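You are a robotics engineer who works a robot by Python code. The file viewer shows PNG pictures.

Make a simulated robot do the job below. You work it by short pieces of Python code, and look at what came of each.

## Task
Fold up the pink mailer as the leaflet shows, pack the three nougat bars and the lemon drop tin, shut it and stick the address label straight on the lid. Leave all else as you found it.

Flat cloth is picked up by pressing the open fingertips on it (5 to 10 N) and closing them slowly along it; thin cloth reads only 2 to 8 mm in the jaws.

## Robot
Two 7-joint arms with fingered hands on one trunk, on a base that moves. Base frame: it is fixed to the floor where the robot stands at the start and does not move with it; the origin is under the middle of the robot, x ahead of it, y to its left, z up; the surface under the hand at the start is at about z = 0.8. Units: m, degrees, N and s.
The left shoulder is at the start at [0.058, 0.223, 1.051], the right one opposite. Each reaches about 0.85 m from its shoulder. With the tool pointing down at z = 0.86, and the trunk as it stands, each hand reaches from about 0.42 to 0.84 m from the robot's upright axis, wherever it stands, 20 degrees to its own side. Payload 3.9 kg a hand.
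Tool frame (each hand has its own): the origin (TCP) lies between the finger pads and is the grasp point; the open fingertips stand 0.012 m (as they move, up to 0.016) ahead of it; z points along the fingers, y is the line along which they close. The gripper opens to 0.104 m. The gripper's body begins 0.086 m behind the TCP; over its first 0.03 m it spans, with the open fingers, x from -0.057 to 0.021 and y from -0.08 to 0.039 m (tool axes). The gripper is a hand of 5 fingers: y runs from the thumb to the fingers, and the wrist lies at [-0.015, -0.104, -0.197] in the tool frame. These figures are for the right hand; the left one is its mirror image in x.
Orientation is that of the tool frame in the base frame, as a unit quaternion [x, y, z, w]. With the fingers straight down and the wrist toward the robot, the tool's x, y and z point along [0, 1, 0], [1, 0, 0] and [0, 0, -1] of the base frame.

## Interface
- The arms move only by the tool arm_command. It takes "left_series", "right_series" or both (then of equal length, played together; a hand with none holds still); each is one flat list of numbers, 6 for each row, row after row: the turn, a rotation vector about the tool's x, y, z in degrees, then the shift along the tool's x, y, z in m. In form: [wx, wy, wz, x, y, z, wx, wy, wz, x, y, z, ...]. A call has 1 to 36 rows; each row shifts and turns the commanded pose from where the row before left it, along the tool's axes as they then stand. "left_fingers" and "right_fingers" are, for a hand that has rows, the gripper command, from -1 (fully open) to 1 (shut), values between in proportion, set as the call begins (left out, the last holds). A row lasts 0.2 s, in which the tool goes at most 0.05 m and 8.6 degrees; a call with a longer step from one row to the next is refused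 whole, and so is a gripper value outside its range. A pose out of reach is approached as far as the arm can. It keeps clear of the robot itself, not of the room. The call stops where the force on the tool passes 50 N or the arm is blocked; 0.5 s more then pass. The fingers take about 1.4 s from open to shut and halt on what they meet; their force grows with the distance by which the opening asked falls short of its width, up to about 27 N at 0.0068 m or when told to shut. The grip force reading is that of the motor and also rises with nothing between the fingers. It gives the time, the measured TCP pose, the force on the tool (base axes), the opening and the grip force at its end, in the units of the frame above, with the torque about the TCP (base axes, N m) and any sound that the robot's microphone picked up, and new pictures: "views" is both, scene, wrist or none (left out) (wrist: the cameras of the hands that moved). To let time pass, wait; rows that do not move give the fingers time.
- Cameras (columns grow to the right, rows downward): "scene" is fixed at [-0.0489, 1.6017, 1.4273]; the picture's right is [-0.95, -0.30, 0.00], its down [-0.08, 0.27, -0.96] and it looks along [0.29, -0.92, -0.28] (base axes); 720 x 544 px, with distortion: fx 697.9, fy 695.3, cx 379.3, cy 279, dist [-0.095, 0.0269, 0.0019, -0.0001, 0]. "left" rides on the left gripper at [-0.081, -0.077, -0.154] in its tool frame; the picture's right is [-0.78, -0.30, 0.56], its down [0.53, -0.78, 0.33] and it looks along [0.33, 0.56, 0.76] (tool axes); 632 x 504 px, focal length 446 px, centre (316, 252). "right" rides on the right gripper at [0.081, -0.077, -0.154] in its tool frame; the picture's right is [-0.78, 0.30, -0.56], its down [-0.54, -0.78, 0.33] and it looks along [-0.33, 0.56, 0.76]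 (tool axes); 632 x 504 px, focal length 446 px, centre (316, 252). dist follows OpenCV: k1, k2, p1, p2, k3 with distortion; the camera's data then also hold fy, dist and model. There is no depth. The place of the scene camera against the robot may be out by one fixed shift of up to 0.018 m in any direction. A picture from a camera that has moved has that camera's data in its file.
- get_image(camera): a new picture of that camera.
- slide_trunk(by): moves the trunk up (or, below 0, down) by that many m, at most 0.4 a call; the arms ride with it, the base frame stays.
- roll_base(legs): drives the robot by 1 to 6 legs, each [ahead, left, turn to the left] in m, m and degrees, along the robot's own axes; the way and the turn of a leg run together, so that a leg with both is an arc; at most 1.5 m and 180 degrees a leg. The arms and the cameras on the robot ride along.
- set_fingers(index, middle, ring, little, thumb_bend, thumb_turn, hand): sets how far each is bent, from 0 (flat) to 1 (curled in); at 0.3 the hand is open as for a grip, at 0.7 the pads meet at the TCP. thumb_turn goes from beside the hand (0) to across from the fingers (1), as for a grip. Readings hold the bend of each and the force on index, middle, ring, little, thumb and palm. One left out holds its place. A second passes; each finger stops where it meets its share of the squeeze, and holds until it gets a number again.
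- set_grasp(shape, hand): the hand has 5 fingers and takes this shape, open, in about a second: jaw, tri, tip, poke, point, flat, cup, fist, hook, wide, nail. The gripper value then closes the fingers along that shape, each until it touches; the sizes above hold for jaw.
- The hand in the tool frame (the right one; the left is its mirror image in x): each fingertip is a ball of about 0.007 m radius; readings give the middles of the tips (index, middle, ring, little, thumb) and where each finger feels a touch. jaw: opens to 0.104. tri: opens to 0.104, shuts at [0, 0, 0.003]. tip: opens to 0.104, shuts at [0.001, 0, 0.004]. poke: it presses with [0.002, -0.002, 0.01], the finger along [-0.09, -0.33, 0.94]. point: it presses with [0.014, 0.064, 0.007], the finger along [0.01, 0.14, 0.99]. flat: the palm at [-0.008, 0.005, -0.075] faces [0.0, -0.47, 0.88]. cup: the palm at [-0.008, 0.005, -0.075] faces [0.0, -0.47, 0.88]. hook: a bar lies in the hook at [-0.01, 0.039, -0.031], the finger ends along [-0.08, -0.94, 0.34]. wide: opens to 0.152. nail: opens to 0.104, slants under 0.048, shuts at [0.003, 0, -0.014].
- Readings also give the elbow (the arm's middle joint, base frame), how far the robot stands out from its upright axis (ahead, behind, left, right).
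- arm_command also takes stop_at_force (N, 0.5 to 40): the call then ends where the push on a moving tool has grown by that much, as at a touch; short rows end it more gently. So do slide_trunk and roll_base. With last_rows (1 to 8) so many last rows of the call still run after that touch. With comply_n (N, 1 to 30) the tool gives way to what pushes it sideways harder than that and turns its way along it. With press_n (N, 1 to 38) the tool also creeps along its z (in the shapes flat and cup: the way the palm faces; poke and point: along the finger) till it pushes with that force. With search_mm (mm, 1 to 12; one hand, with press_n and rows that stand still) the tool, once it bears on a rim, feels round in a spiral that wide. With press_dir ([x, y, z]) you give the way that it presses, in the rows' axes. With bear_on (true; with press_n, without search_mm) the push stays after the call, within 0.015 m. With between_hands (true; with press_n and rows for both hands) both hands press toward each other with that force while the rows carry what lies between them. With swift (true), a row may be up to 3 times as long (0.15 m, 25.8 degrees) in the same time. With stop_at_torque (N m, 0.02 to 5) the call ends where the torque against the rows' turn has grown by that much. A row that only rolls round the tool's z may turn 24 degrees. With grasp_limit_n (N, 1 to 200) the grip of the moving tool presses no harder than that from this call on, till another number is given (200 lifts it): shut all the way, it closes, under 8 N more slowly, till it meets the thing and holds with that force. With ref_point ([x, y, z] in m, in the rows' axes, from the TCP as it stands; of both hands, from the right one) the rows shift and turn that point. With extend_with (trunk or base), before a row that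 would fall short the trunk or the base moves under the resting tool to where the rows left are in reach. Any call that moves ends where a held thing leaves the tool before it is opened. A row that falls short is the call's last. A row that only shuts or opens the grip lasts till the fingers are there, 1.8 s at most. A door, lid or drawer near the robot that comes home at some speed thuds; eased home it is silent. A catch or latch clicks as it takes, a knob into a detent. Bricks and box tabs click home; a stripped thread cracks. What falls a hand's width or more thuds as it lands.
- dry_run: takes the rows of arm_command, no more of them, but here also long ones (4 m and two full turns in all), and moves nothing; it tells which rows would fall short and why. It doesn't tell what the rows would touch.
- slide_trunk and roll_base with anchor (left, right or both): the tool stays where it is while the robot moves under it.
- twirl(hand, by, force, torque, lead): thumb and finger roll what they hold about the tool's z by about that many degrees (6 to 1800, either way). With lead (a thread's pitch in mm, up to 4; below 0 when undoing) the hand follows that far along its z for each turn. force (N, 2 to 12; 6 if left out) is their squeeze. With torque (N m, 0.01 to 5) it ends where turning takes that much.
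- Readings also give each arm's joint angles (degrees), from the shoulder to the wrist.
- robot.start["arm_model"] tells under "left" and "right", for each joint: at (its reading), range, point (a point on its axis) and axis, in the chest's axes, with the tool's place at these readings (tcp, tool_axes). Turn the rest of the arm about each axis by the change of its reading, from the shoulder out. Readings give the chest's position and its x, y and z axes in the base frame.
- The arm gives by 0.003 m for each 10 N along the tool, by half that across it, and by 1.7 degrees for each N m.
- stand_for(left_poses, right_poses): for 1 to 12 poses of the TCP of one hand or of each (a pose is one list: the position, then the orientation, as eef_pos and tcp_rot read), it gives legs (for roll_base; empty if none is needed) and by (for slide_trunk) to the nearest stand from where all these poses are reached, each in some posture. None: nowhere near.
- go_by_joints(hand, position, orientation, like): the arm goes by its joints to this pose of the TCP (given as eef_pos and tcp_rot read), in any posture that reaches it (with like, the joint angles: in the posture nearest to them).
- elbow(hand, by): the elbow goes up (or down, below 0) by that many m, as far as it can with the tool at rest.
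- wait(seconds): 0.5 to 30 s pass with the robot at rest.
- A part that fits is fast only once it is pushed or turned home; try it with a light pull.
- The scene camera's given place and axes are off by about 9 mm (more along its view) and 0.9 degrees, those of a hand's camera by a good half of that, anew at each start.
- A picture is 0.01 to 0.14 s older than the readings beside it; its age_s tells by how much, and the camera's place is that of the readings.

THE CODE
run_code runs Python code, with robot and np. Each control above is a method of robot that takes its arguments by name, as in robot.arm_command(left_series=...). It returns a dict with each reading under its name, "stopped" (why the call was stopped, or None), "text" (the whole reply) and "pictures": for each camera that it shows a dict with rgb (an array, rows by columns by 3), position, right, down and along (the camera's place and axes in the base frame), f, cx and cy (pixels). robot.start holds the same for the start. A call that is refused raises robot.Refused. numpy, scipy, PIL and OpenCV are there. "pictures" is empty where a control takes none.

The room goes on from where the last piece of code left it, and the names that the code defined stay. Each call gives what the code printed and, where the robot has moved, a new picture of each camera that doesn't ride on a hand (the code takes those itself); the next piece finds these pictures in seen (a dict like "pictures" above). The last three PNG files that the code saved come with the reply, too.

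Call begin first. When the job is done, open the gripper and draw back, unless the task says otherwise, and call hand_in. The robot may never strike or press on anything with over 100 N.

Request:
begin()

```text
The code runs in /workdir/runs/start0.
time: 0.0
left_eef_pos: [0.6011, 0.0625, 1.0563]
left_tcp_rot: [0.707, 0.707, 0.0, -0.001]
left_ft_force: [0.9, 0.2, 0.1]
left_moment: [0.01, 0.02, -0.02]
left_finger_gap: 0.1038
left_gripper_force: 0.1
left_shape: jaw
left_bend: [0.3, 0.3, 0.3, 0.3, 0.3, 0.97]
left_finger forces: [0.0, 0.0, 0.0, 0.0, 0.0, 0.0]
left_fingertips: [[-0.0059, 0.0586, 0.0027], [0.0109, 0.0583, 0.0047], [0.0288, 0.0603, -0.0006], [0.0428, 0.0566, -0.0191], [-0.0005, -0.0588, 0.0015]]
left_joint angles: [95.8, 9.6, -42.3, 81.4, 39.7, -112.6, 43.1]
left_elbow: [0.3834, 0.2624, 1.0451]
right_eef_pos: [0.4437, -0.4088, 1.0587]
right_tcp_rot: [0.707, 0.707, 0.001, -0.001]
right_ft_force: [0.2, -0.4, 0.5]
right_moment: [-0.02, 0.03, -0.01]
right_finger_gap: 0.1035
right_gripper_force: 0.0
right_shape: jaw
right_bend: [0.3, 0.3, 0.3, 0.3, 0.3, 0.97]
right_finger forces: [0.0, 0.0, 0.0, 0.0, 0.1, 0.0]
right_fingertips: [[0.0062, 0.0582, 0.0031], [-0.0115, 0.0584, 0.0039], [-0.0288, 0.0591, 0.0005], [-0.043, 0.0578, -0.019], [0.0, -0.0586, 0.0024]]
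right_joint angles: [13.6, 110.5, 19.7, 108.2, 102.3, -70.9, 25.3]
right_elbow: [0.0701, -0.5278, 1.1742]
trunk travel left (down, up): [-0.175, 0.216]
robot x, y, heading: [0.0031, -0.0011, -0.1]
stands out: [0.677, 0.424, 0.338, 0.604]
chest position: [0.0213, -0.002, 1.057]
chest axes: [[0.9858, 0.0003, -0.1682], [0.0, 1.0, 0.0017], [0.1682, -0.0017, 0.9857]]
at 0 s; pictures: scene
```

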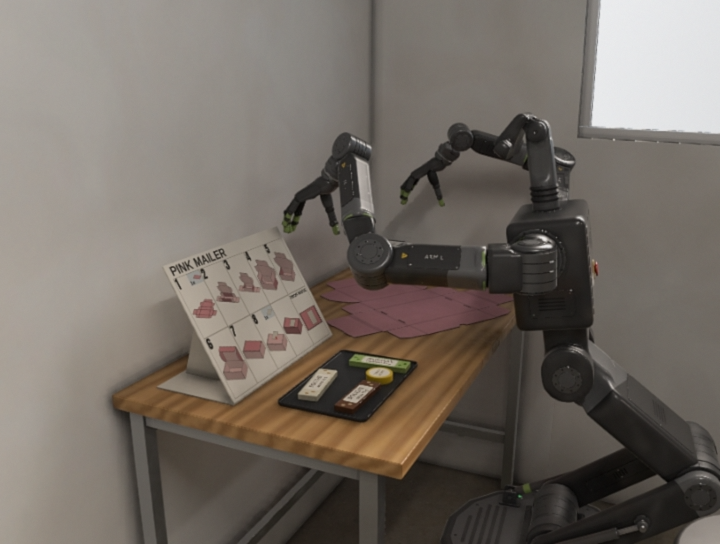

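```python
from PIL import Image
import numpy as np, json
print(robot.start.keys())
for k,v in robot.start.items():
    if k not in ('pictures','text'): print(k, v)
l=robot.get_image(camera='left'); r=robot.get_image(camera='right')
print(l.keys())
for n,p in (('left',l),('right',r)):
    q=p['pictures'][n]
    print({k:v for k,v in q.items() if k!='rgb'})
    Image.fromarray(q['rgb']).save(n+'.png')
s=robot.start['pictures']['scene']
print({k:v for k,v in s.items() if k!='rgb'})
Image.fromarray(s['rgb']).crop((140,210,540,460)).resize((1600,1000),Image.LANCZOS).save('s.png')
```

```text
dict_keys(['stopped', 'text', 'time', 'left_eef_pos', 'left_tcp_rot', 'left_ft_force', 'left_moment', 'left_finger_gap', 'left_gripper_force', 'left_shape', 'left_bend', 'left_finger forces', 'left_fingertips', 'left_joint angles', 'left_elbow', 'right_eef_pos', 'right_tcp_rot', 'right_ft_force', 'right_moment', 'right_finger_gap', 'right_gripper_force', 'right_shape', 'right_bend', 'right_finger forces', 'right_fingertips', 'right_joint angles', 'right_elbow', 'trunk travel left (down, up)', 'robot x, y, heading', 'stands out', 'chest position', 'chest axes', 'pictures', 'arm_model'])
stopped None
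time 0.0
left_eef_pos [0.6011, 0.0625, 1.0563]
left_tcp_rot [0.707, 0.707, 0.0, -0.001]
left_ft_force [0.9, 0.2, 0.1]
left_moment [0.01, 0.02, -0.02]
left_finger_gap 0.1038
left_gripper_force 0.1
left_shape jaw
left_bend [0.3, 0.3, 0.3, 0.3, 0.3, 0.97]
left_finger forces [0.0, 0.0, 0.0, 0.0, 0.0, 0.0]
left_fingertips [[-0.0059, 0.0586, 0.0027], [0.0109, 0.0583, 0.0047], [0.0288, 0.0603, -0.0006], [0.0428, 0.0566, -0.0191], [-0.0005, -0.0588, 0.0015]]
left_joint angles [95.8, 9.6, -42.3, 81.4, 39.7, -112.6, 43.1]
left_elbow [0.3834, 0.2624, 1.0451]
right_eef_pos [0.4437, -0.4088, 1.0587]
right_tcp_rot [0.707, 0.707, 0.001, -0.001]
right_ft_force [0.2, -0.4, 0.5]
right_moment [-0.02, 0.03, -0.01]
right_finger_gap 0.1035
right_gripper_force 0.0
right_shape jaw
right_bend [0.3, 0.3, 0.3, 0.3, 0.3, 0.97]
right_finger forces [0.0, 0.0, 0.0, 0.0, 0.1, 0.0]
right_fingertips [[0.0062, 0.0582, 0.0031], [-0.0115, 0.0584, 0.0039], [-0.0288, 0.0591, 0.0005], [-0.043, 0.0578, -0.019], [0.0, -0.0586, 0.0024]]
right_joint angles [13.6, 110.5, 19.7, 108.2, 102.3, -70.9, 25.3]
right_elbow [0.0701, -0.5278, 1.1742]
trunk travel left (down, up) [-0.175, 0.216]
robot x, y, heading [0.0031, -0.0011, -0.1]
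stands out [0.677, 0.424, 0.338, 0.604]
chest position [0.0213, -0.002, 1.057]
chest axes [[0.9858, 0.0003, -0.1682], [0.0, 1.0, 0.0017], [0.1682, -0.0017, 0.9857]]
arm_model {'left': {'at': [95.81, 9.57, -42.27, 81.36, 39.71, -112.6, 43.15], 'range': [[-66.0, 170.0], [-23.0, 147.0], [-147.0, 147.0], [2.0, 144.0], [-164.0, 164.0], [-115.0, 115.0], [-172.0, 172.0]], 'point': [[0.0382, 0.1554, 0.0001], [0.0382, 0.2249, 0.0], [0.1346, 0.2412, 0.01], [0.3602, 0.266, 0.0482], [0.3971, 0.2104, 0.121], [0.4345, 0.0809, 0.2763], [0.4745, 0.0808, 0.2386]], 'axis': [[-0.0003, -1.0, 0.0017], [-0.103, 0.0017, 0.9947], [-0.9809, -0.1661, -0.1012], [0.1914, -0.7308, -0.6552], [-0.1818, 0.6296, -0.7554], [-0.469, -0.7307, -0.4961], [-0.728, 0.0019, 0.6856]], 'slides': [False, False, False, False, False, False, False], 'tcp': [0.5707, 0.0655, 0.0996], 'tool_axes': [[0.0003, 1.0, -0.0025], [0.9856, 0.0002, 0.1688], [0.1688, -0.0025, -0.9856]]}, 'right': {'at': [13.61, 110.51, 19.68, 108.22, 102.32, -70.9, 25.33], 'range': [[-66.0, 170.0], [-23.0, 147.0], [-147.0, 147.0], [2.0, 144.0], [-164.0, 164.0], [-115.0, 115.0], [-172.0, 172.0]], 'point': [[0.0381, -0.1517, 0.0007], [0.0381, -0.2212, 0.0008], [0.0299, -0.3132, 0.0344], [0.0276, -0.5255, 0.1234], [0.111, -0.5033, 0.1715], [0.2804, -0.4199, 0.2529], [0.3204, -0.42, 0.2152]], 'axis': [[-0.0003, -1.0, 0.0017], [-0.9715, -0.0001, -0.237], [-0.0833, -0.936, 0.3421], [-0.5361, 0.3315, 0.7764], [0.824, 0.4055, 0.3959], [0.2937, -0.903, 0.3135], [0.7275, -0.0016, -0.6861]], 'slides': [False, False, False, False, False, False, False], 'tcp': [0.4165, -0.4053, 0.076], 'tool_axes': [[-0.0002, 1.0, -0.0025], [0.9858, 0.0006, 0.1681], [0.1681, -0.0024, -0.9858]]}}
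dict_keys(['stopped', 'text', 'taken', 'pictures'])
{'position': array([ 0.5243, -0.0204,  1.2116]), 'right': array([-0.2968, -0.7769, -0.5553]), 'down': array([-0.7776,  0.5342, -0.3318]), 'along': array([ 0.5544,  0.3334, -0.7626]), 'f': 445.8, 'cx': 316.0, 'cy': 252.0, 'age_s': 0.035}
{'position': array([ 0.3694, -0.328 ,  1.2134]), 'right': array([ 0.2969, -0.7758,  0.5569]), 'down': array([-0.7779, -0.5347, -0.3301]), 'along': array([ 0.5538, -0.3352, -0.7622]), 'f': 445.8, 'cx': 316.0, 'cy': 252.0, 'age_s': 0.042}
{'position': array([-0.0489,  1.6017,  1.4273]), 'right': array([-0.953, -0.303,  0.   ]), 'down': array([-0.0844,  0.2655, -0.9604]), 'along': array([ 0.291 , -0.9153, -0.2786]), 'f': 697.9, 'cx': 379.3, 'cy': 279.0, 'fy': 695.3, 'dist': array([-0.095 ,  0.0269,  0.0019, -0.0001,  0.    ]), 'model': 'radial', 'age_s': 0.051}
at 0 s; pictures: left.png, right.png, s.png
```

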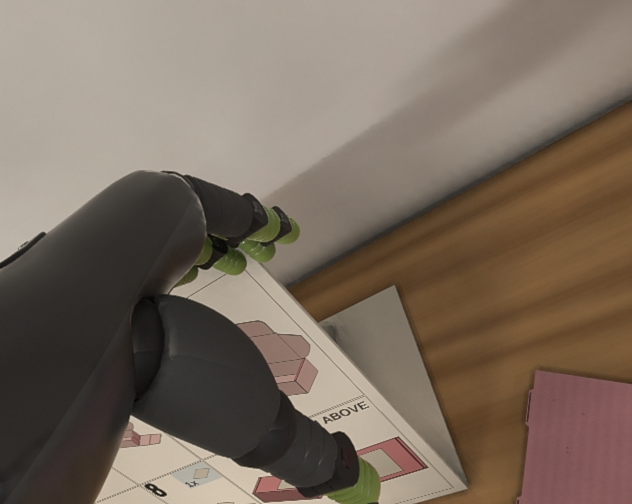

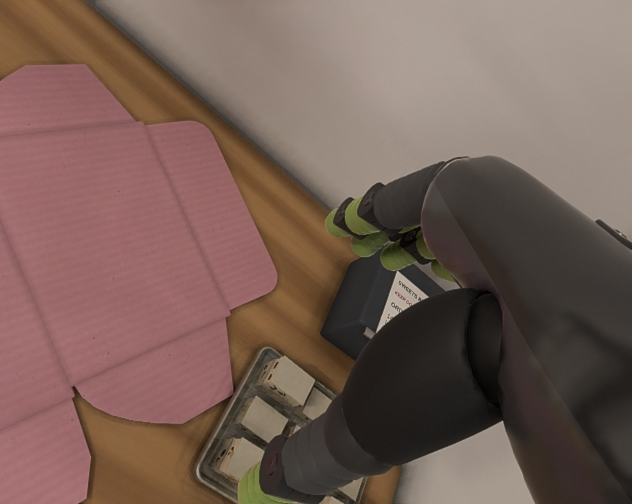

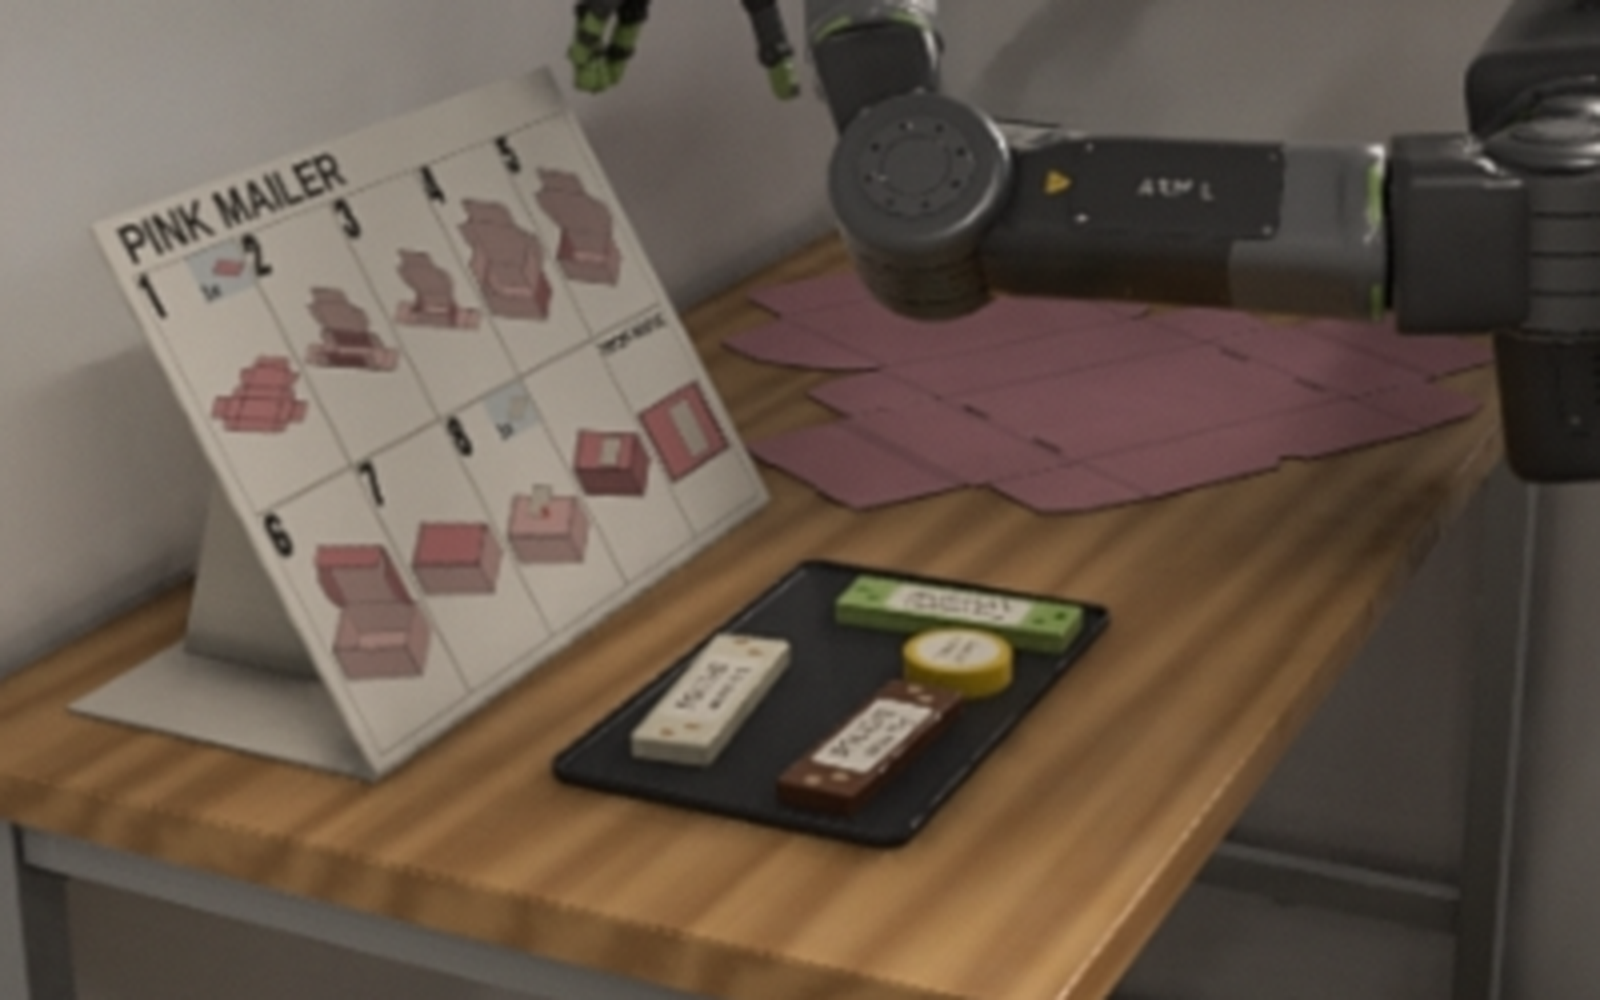

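```python
import cv2
lib = r'''
import numpy as np, cv2, time
from PIL import Image, ImageDraw
from scipy.spatial.transform import Rotation as Rot, Slerp
np.set_printoptions(precision=4, suppress=True, linewidth=160)
ST={}
def upd(r):
    for k,v in r.items():
        if k not in('pictures','text'): ST[k]=v
    return r
def A(*a): return np.array(a,float)
def unit(v): v=np.array(v,float); return v/np.linalg.norm(v)
def pose(h): return np.array(ST[h+'_eef_pos'],float), Rot.from_quat(ST[h+'_tcp_rot']).as_matrix()
def ray(c,u,v):
    if 'dist' in c:
        K=np.array([[c['f'],0,c['cx']],[0,c['fy'],c['cy']],[0,0,1]])
        x,y=cv2.undistortPoints(np.array([[[u,v]]],float),K,np.array(c['dist']))[0,0]
    else: x,y=(u-c['cx'])/c['f'],(v-c['cy'])/c['f']
    return unit(x*np.array(c['right'])+y*np.array(c['down'])+np.array(c['along']))
def onz(c,u,v,z):
    d=ray(c,u,v); p=np.array(c['position']); return p+d*(z-p[2])/d[2]
def proj(c,P):
    P=np.array(P,float); Q=P-np.array(c['position'])
    z=Q@np.array(c['along']); x=Q@np.array(c['right'])/z; y=Q@np.array(c['down'])/z
    if 'dist' in c:
        k1,k2,p1,p2,k3=c['dist']; r2=x*x+y*y; s=1+k1*r2+k2*r2*r2
        x,y=x*s+2*p1*x*y+p2*(r2+2*x*x), y*s+p1*(r2+2*y*y)+2*p2*x*y
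        return np.stack([c['cx']+c['f']*x,c['cy']+c['fy']*y],-1)
    u=np.stack([c['cx']+c['f']*x,c['cy']+c['f']*y],-1)
    return np.where((z>0)[...,None],u,-1e4) if np.ndim(z) else u
def tri(obs):
    M=np.zeros((3,3));b=np.zeros(3)
    for c,u,v in obs:
        d=ray(c,u,v); N=np.eye(3)-np.outer(d,d); M+=N; b+=N@np.array(c['position'])
    P=np.linalg.solve(M,b)
    return P,[np.round(proj(c,P)-A(u,v),1).tolist() for c,u,v in obs]
def ortho(c,x0,x1,y0,y1,z,res=0.0005,grid=0.05,name=None):
    # picture up = +x, picture left = +y
    xs=np.arange(x1,x0,-res); ys=np.arange(y1,y0,-res)
    X,Y=np.meshgrid(xs,ys,indexing='ij'); P=np.stack([X,Y,np.full_like(X,z)],-1)
    uv=proj(c,P).astype(np.float32)
    im=cv2.remap(c['rgb'],uv[...,0],uv[...,1],cv2.INTER_CUBIC)
    I=Image.fromarray(im); d=ImageDraw.Draw(I)
    if grid:
        for x in np.arange(np.ceil(x0/grid)*grid,x1,grid):
            r=(x1-x)/res; d.text((2,r-10),'%.2f'%x,fill=(0,255,255))
            for y in np.arange(np.ceil(y0/grid)*grid,y1,grid):
                q=(y1-y)/res; d.line([q-4,r,q+4,r],fill=(0,255,255)); d.line([q,r-4,q,r+4],fill=(0,255,255))
        for y in np.arange(np.ceil(y0/grid)*grid,y1,grid): d.text(((y1-y)/res+2,2),'%.2f'%y,fill=(0,255,255))
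    if name: I.save(name)
    return I
def snap(h,name=None,sc=1.5):
    c=robot.get_image(camera=h)['pictures'][h]
    if name:
        I=Image.fromarray(c['rgb']); I.resize((int(I.width*sc),int(I.height*sc)),Image.LANCZOS).save(name)
    return c
def crop(c,box,sc,name):
    I=Image.fromarray(c['rgb']).crop(box); I=I.resize((int(I.width*sc),int(I.height*sc)),Image.LANCZOS); I.save(name); return I
def rows_to(p,R,wps,step=0.04,ang=8.0,n=None):
    rows=[]
    for i,(p1,R1) in enumerate(wps):
        p1=np.array(p1,float)
        if R1 is None: R1=R
        rv=Rot.from_matrix(R.T@R1).as_rotvec()
        k=n[i] if n is not None else max(1,int(np.ceil(max(np.linalg.norm(p1-p)/step,np.degrees(np.linalg.norm(rv))/ang))))
        dR=Rot.from_rotvec(rv/k).as_matrix(); dp=(p1-p)/k
        for j in range(k):
            rows.append(list(np.degrees(rv/k))+list(R.T@dp)); R=R@dR
        p=p1;R=R1
    return rows
def nsteps(p,R,p1,R1,step,ang):
    if R1 is None: R1=R
    return max(1,int(np.ceil(max(np.linalg.norm(np.array(p1)-p)/step,np.degrees(Rot.from_matrix(R.T@R1).magnitude())/ang))))
def flat(rows): return [float(x) for r in rows for x in r]
def rep(h):
    p,R=pose(h)
    print(h,'p',p,'z',R[:,2].round(2),'y',R[:,1].round(2),'F',ST[h+'_ft_force'],'gap',ST[h+'_finger_gap'],'ff',ST[h+'_finger forces'],'stop:',ST['stopped'])
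def frame(z,y):
    z=unit(z); y=np.array(y,float); y=unit(y-z*(y@z)); return np.stack([np.cross(y,z),y,z],1)
def quat(R): return [float(x) for x in Rot.from_matrix(R).as_quat()]
def Rz(a): return Rot.from_euler('z',a,degrees=True).as_matrix()
def Rx(a): return Rot.from_euler('x',a,degrees=True).as_matrix()
def Ry(a): return Rot.from_euler('y',a,degrees=True).as_matrix()
DOWN=frame([0,0,-1],[1,0,0])
CAMP={'left':A(-0.081,-0.077,-0.154),'right':A(0.081,-0.077,-0.154)}
'''
open('lib.py','w').write(lib); exec(lib)
upd(robot.start)
S0=robot.start['pictures']['scene']; L0=l['pictures']['left']; R0=r['pictures']['right']
for n,(u,v) in dict(leafBL=(234,404),leafBR=(332,334),trayA=(279,403),trayB=(365,421),trayC=(417,364),trayD=(342,350),tabFL=(401,470),tabBL=(112,398)).items():
    print(n,onz(S0,u,v,0.8))
ortho(S0,0.2,0.95,-0.7,0.7,0.8,res=0.001,name='a.png')
ortho(R0,0.2,0.95,-0.7,0.1,0.8,res=0.001,name='b.png')
print(robot.start['text'])
```

```text
leafBL [0.6106 0.4867 0.8   ]
leafBR [0.5684 0.056  0.8   ]
trayA [0.5268 0.4543 0.8   ]
trayB [0.3382 0.4737 0.8   ]
trayC [0.3139 0.1777 0.8   ]
trayD [0.5062 0.1498 0.8   ]
tabFL [0.2254 0.6197 0.8   ]
tabBL [0.8628 0.5431 0.8   ]
time: 0.0
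left_eef_pos: [0.6011, 0.0625, 1.0563]
left_tcp_rot: [0.707, 0.707, 0.0, -0.001]
left_ft_force: [0.9, 0.2, 0.1]
left_moment: [0.01, 0.02, -0.02]
left_finger_gap: 0.1038
left_gripper_force: 0.1
left_shape: jaw
left_bend: [0.3, 0.3, 0.3, 0.3, 0.3, 0.97]
left_finger forces: [0.0, 0.0, 0.0, 0.0, 0.0, 0.0]
left_fingertips: [[-0.0059, 0.0586, 0.0027], [0.0109, 0.0583, 0.0047], [0.0288, 0.0603, -0.0006], [0.0428, 0.0566, -0.0191], [-0.0005, -0.0588, 0.0015]]
left_joint angles: [95.8, 9.6, -42.3, 81.4, 39.7, -112.6, 43.1]
left_elbow: [0.3834, 0.2624, 1.0451]
right_eef_pos: [0.4437, -0.4088, 1.0587]
right_tcp_rot: [0.707, 0.707, 0.001, -0.001]
right_ft_force: [0.2, -0.4, 0.5]
right_moment: [-0.02, 0.03, -0.01]
right_finger_gap: 0.1035
right_gripper_force: 0.0
right_shape: jaw
right_bend: [0.3, 0.3, 0.3, 0.3, 0.3, 0.97]
right_finger forces: [0.0, 0.0, 0.0, 0.0, 0.1, 0.0]
right_fingertips: [[0.0062, 0.0582, 0.0031], [-0.0115, 0.0584, 0.0039], [-0.0288, 0.0591, 0.0005], [-0.043, 0.0578, -0.019], [0.0, -0.0586, 0.0024]]
right_joint angles: [13.6, 110.5, 19.7, 108.2, 102.3, -70.9, 25.3]
right_elbow: [0.0701, -0.5278, 1.1742]
trunk travel left (down, up): [-0.175, 0.216]
robot x, y, heading: [0.0031, -0.0011, -0.1]
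stands out: [0.677, 0.424, 0.338, 0.604]
chest position: [0.0213, -0.002, 1.057]
chest axes: [[0.9858, 0.0003, -0.1682], [0.0, 1.0, 0.0017], [0.1682, -0.0017, 0.9857]]
at 0 s; pictures: a.png, b.png
```

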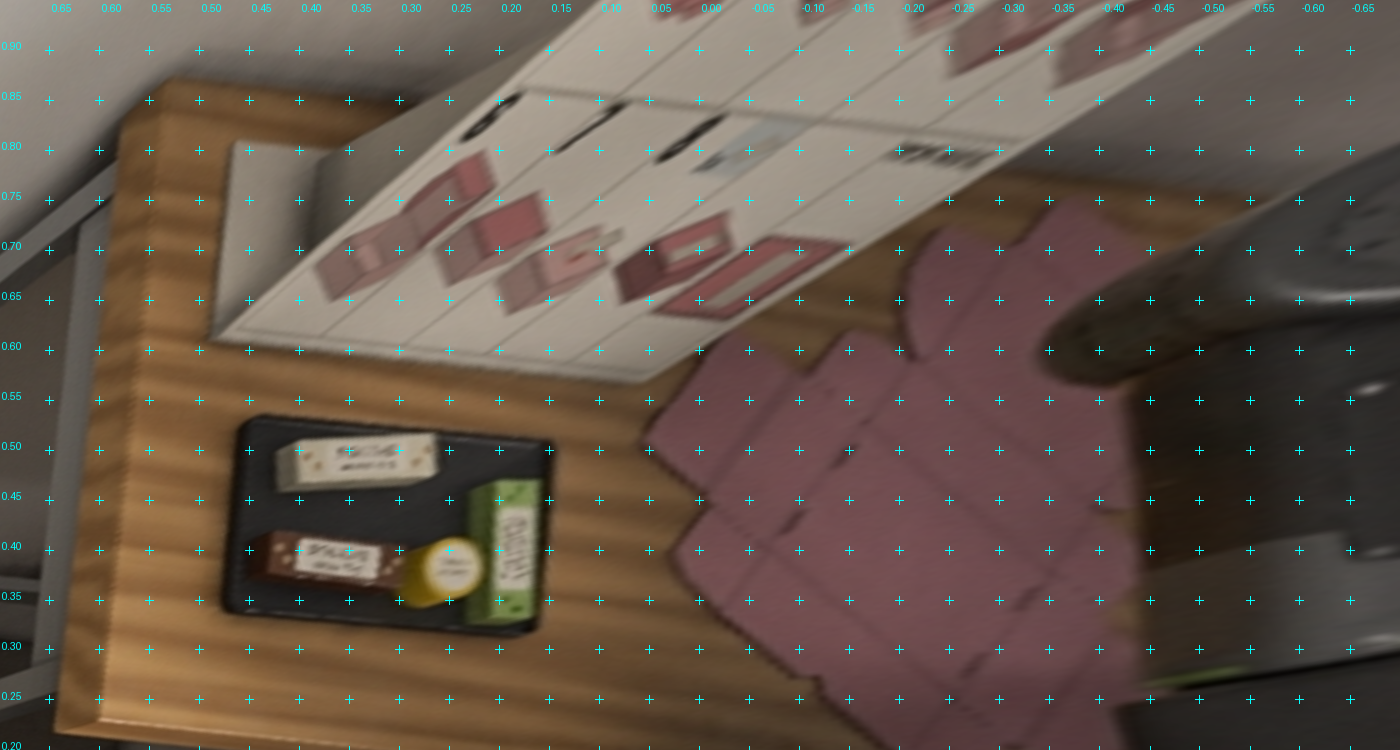

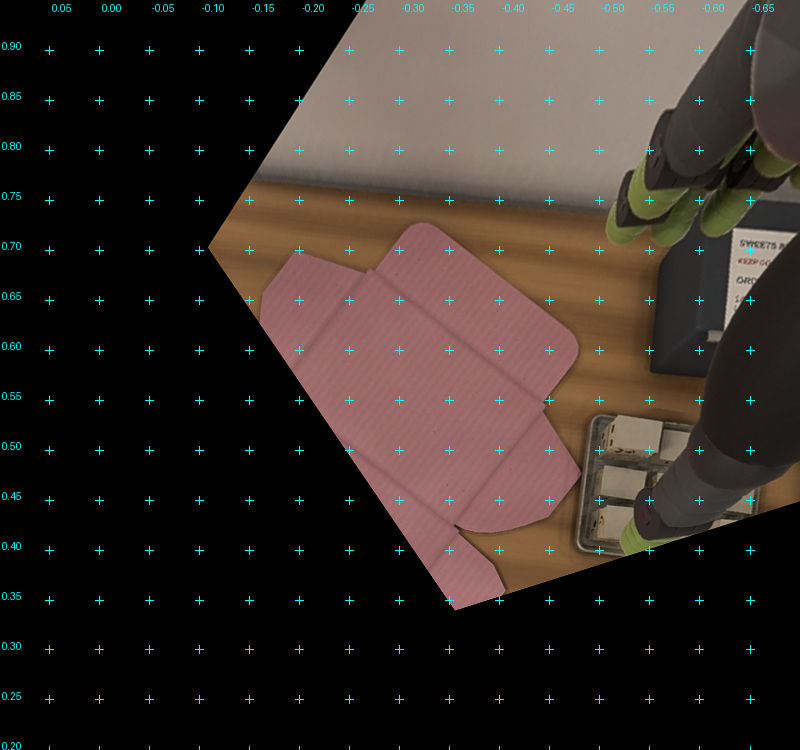

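```python
lib2=r'''
def go(h,wps,g=None,step=0.04,ang=7.5,quiet=False,n=None,tail=0,**kw):
    if isinstance(wps,tuple): wps=[wps]
    p,R=pose(h)
    if CMD.get(h) is not None:
        pc,Rc=CMD[h]
    rows=rows_to(p,R,wps,step,ang,n)+[[0]*6]*tail
    r=None
    for i in range(0,len(rows),36):
        a={h+'_series':flat(rows[i:i+36])}
        if g is not None: a[h+'_fingers']=float(g)
        r=upd(robot.arm_command(**a,**kw))
        if r['stopped']: break
    if not quiet: rep(h)
    return r
def dry(h,wps):
    if isinstance(wps,tuple): wps=[wps]
    p,R=pose(h)
    rows=rows_to(p,R,wps,n=[1]*len(wps))
    r=robot.dry_run(**{h+'_series':flat(rows)})
    return r['text']
CMD={}
'''
exec(lib2)
Rl=Rz(-15)@Ry(-25)@DOWN
print(Rl)
print(dry('left',[(A(0.5,0.15,1.08),DOWN),(A(0.47,0.25,1.03),Rl)]))
```

```text
[[ 0.2588  0.8754  0.4082]
 [ 0.9659 -0.2346 -0.1094]
 [ 0.      0.4226 -0.9063]]
every row is in reach
left fingertips at the last pose, as now bent (base frame): [[0.519, 0.231, 1.054], [0.525, 0.247, 1.053], [0.529, 0.263, 1.057], [0.522, 0.281, 1.073], [0.418, 0.264, 1.005]]
at 0 s; pictures: scene
```

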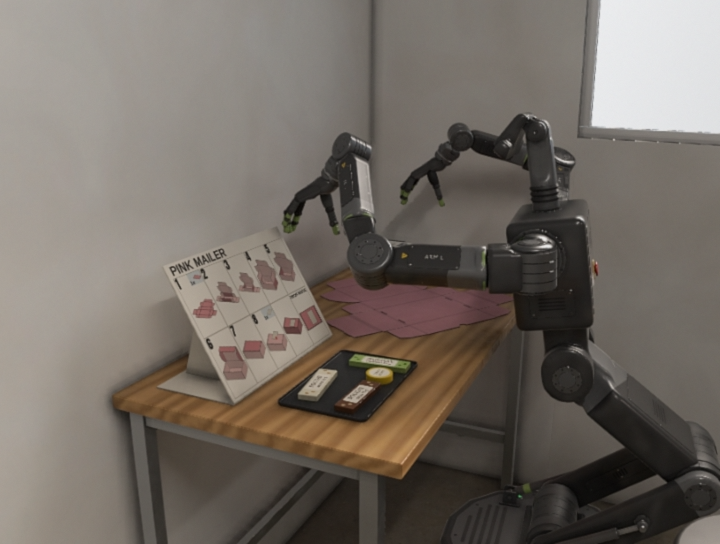

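```python
go('left',[(A(0.5,0.12,1.08),DOWN),(A(0.50,0.25,0.96),Rl)])
c=snap('left','a.png',2)
```

```text
left p [0.4993 0.2482 0.9615] z [ 0.41 -0.11 -0.91] y [ 0.88 -0.23  0.42] F [0.6, 0.1, 0.2] gap 0.1035 ff [0.1, 0.0, 0.0, 0.0, 0.0, 0.0] stop: None
at 2 s; pictures: scene, a.png
```

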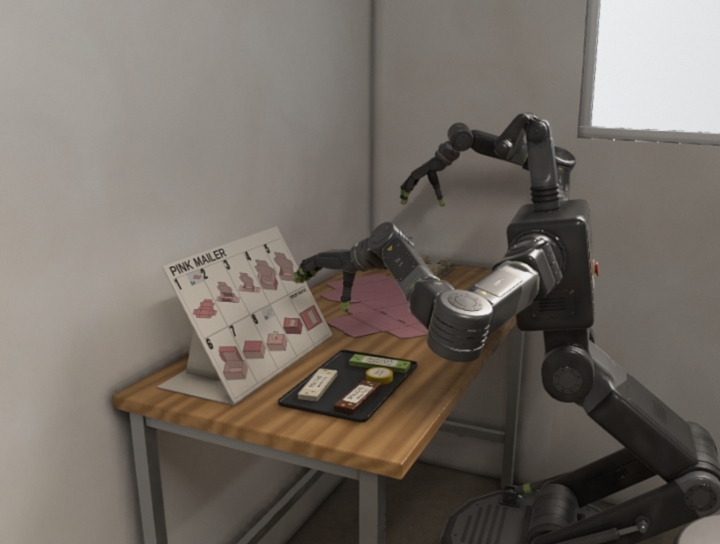

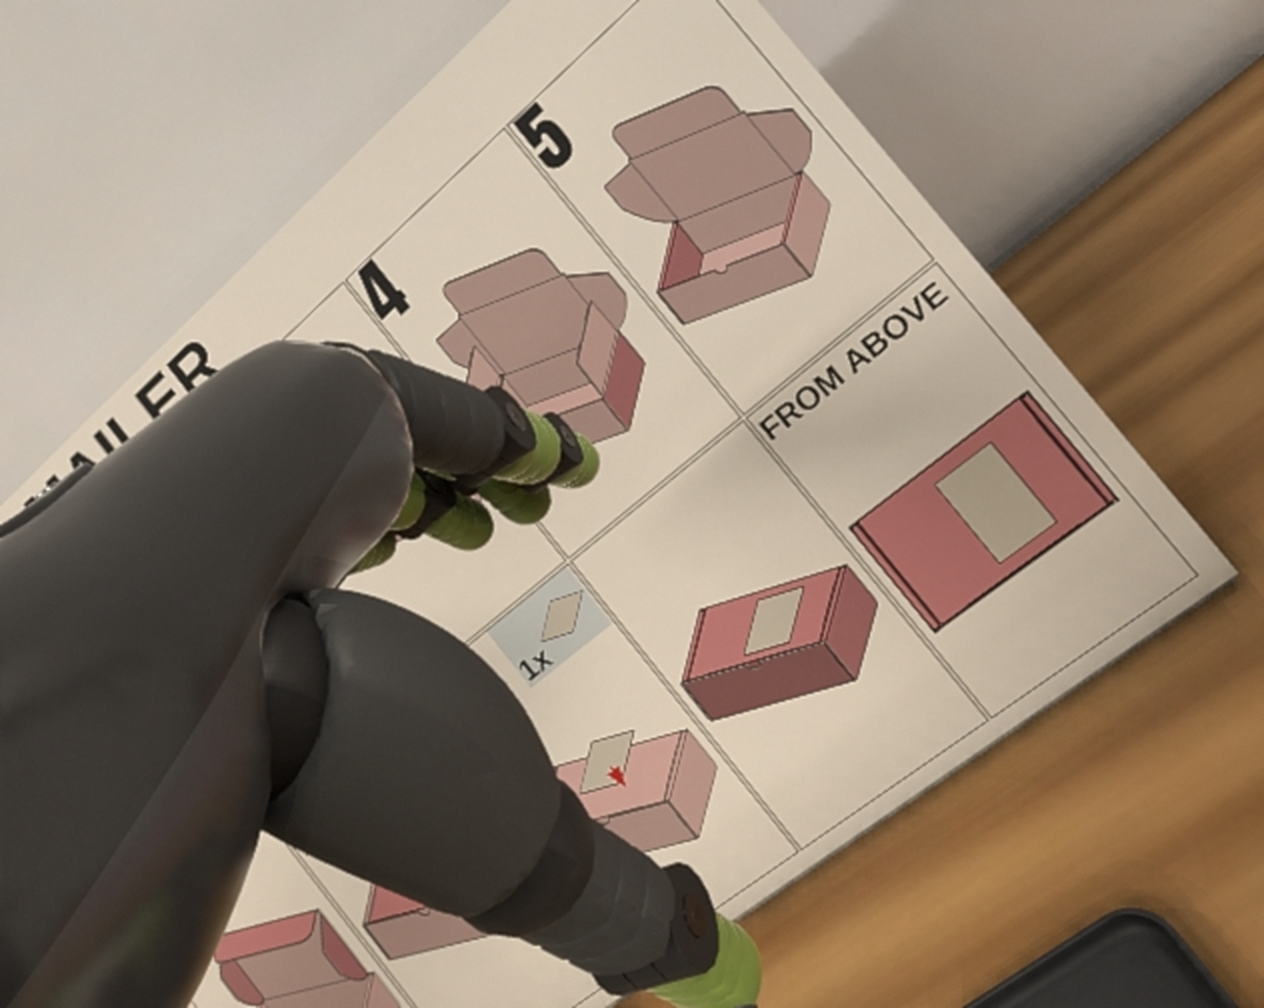

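```python
cA=c
print(ST['left_elbow'],ST['left_joint angles'])
go('left',[(A(0.53,0.38,1.0),Rl)])
print(ST['left_elbow'],ST['left_joint angles'])
cB=snap('left','a.png',2)
go('left',[(A(0.54,0.52,1.0),Rl)])
print(ST['left_elbow'],ST['left_joint angles'])
cC=snap('left','b.png',2)
```

```text
[0.1436, 0.5396, 1.0254] [75.2, 77.0, -52.7, 132.9, 52.8, -56.5, 48.2]
left p [0.5285 0.3811 0.9988] z [ 0.41 -0.11 -0.91] y [ 0.88 -0.23  0.42] F [-0.2, -0.6, 0.3] gap 0.1035 ff [0.0, 0.0, 0.0, 0.0, 0.1, 0.1] stop: None
[0.0864, 0.5491, 1.052] [75.1, 87.7, -49.1, 112.7, 82.7, -44.6, 14.3]
left p [0.5424 0.5223 1.0018] z [ 0.41 -0.1  -0.91] y [ 0.88 -0.23  0.42] F [-0.8, -0.2, 0.1] gap 0.1035 ff [0.1, 0.1, 0.1, 0.1, 0.0, 0.1] stop: None
[0.0826, 0.5506, 1.0527] [72.9, 88.7, -47.3, 87.0, 108.7, -46.8, -22.5]
at 6 s; pictures: scene, a.png, b.png
```

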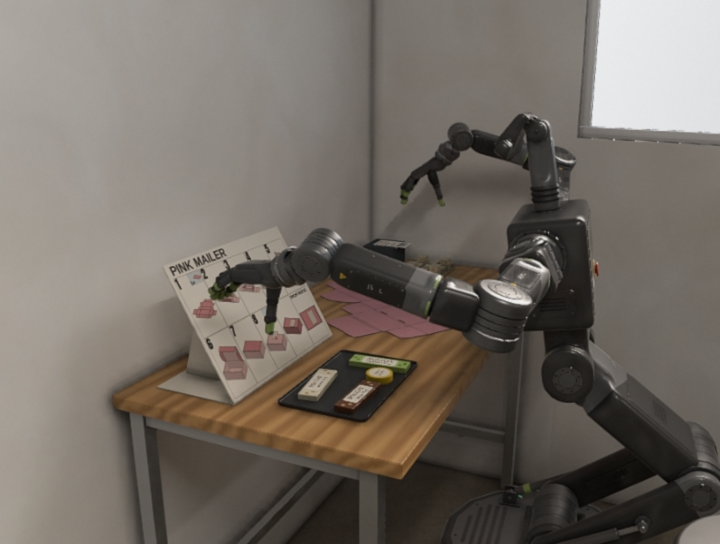

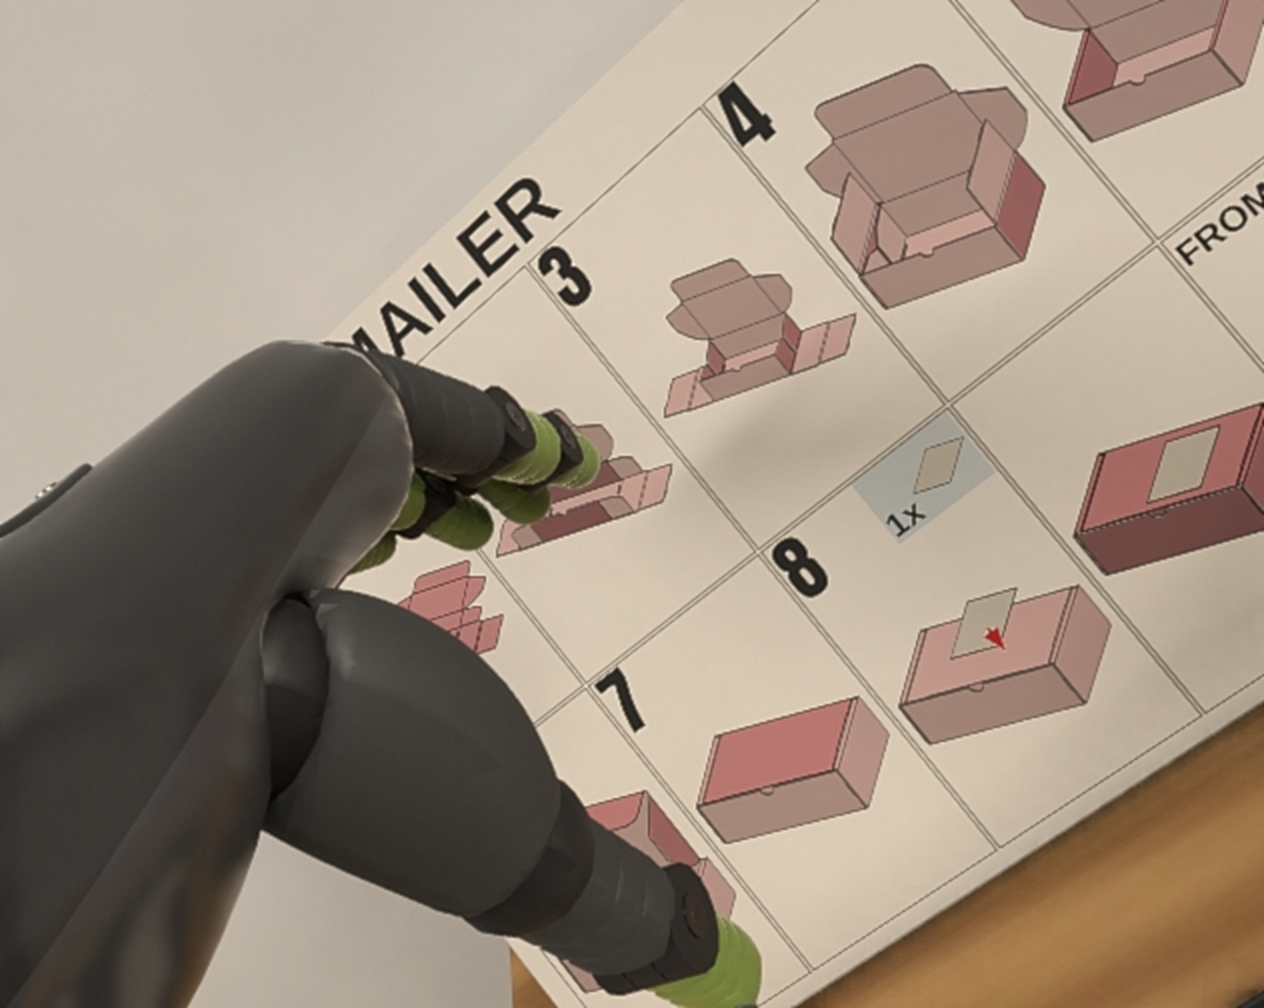

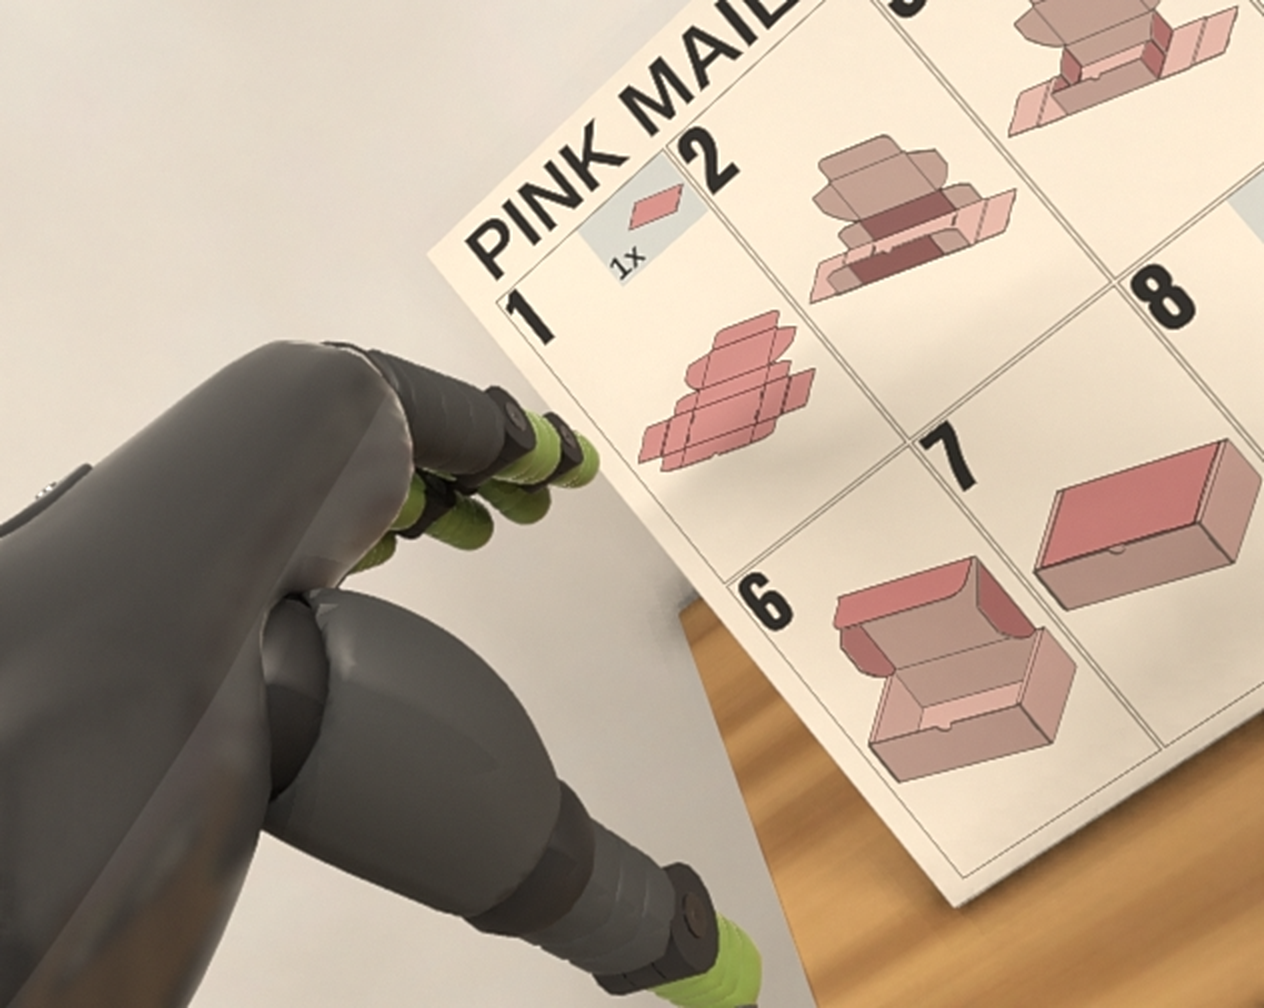

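```python
P1,e=tri([(cA,568/2,562/2),(cB,947/2,406/2)]);print(P1,e)
P2,e=tri([(cB,758/2,552/2),(cC,1114/2,284/2)]);print(P2,e)
P3,e=tri([(cB,998/2,848/2),(cA,0,0)][:1]+[(cA,590/2,1005/2)]);print(P3,e)
P4,e=tri([(cA,345/2,283/2),(cB,703/2,107/2)]);print(P4,e)
P5,e=tri([(cA,799/2,851/2),(cB,1202/2,716/2)]);print(P5,e)
ex=unit(P1-P2); ey=unit(P4-P5); ey=unit(ey-ex*(ex@ey)); print(ex,ey)
def planeview(c,o,ex,ey,a0,a1,b0,b1,res):
    a=np.arange(a0,a1,res); b=np.arange(b1,b0,-res); Bb,Aa=np.meshgrid(b,a,indexing='ij')
    P=o+Aa[...,None]*ex+Bb[...,None]*ey; uv=proj(c,P).astype(np.float32)
    return cv2.remap(c['rgb'],uv[...,0],uv[...,1],cv2.INTER_CUBIC)
Image.fromarray(planeview(cC,P1,ex,ey,-0.27,-0.03,-0.13,0.13,0.0002)).save('a.png')
Image.fromarray(planeview(cB,P1,ex,ey,-0.18,0.12,-0.13,0.13,0.0002)).save('b.png')
Image.fromarray(planeview(cA,P1,ex,ey,-0.02,0.2,-0.13,0.13,0.0002)).save('c.png')
```

```text
[0.6307 0.2705 0.9231] [[0.0, 0.2], [-0.1, -0.2]]
[0.6381 0.3508 0.9235] [[-0.3, -0.3], [0.3, 0.4]]
[0.547  0.3556 0.8414] [[2.8, 5.8], [-1.6, -5.7]]
[0.6948 0.264  1.0374] [[0.3, 0.6], [-0.2, -0.6]]
[0.565  0.2769 0.8084] [[-0.1, -0.1], [-0.0, 0.1]]
[-0.0919 -0.9958 -0.0044] [ 0.4924 -0.0493  0.8689]
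at 6 s; pictures: a.png, b.png, c.png
```

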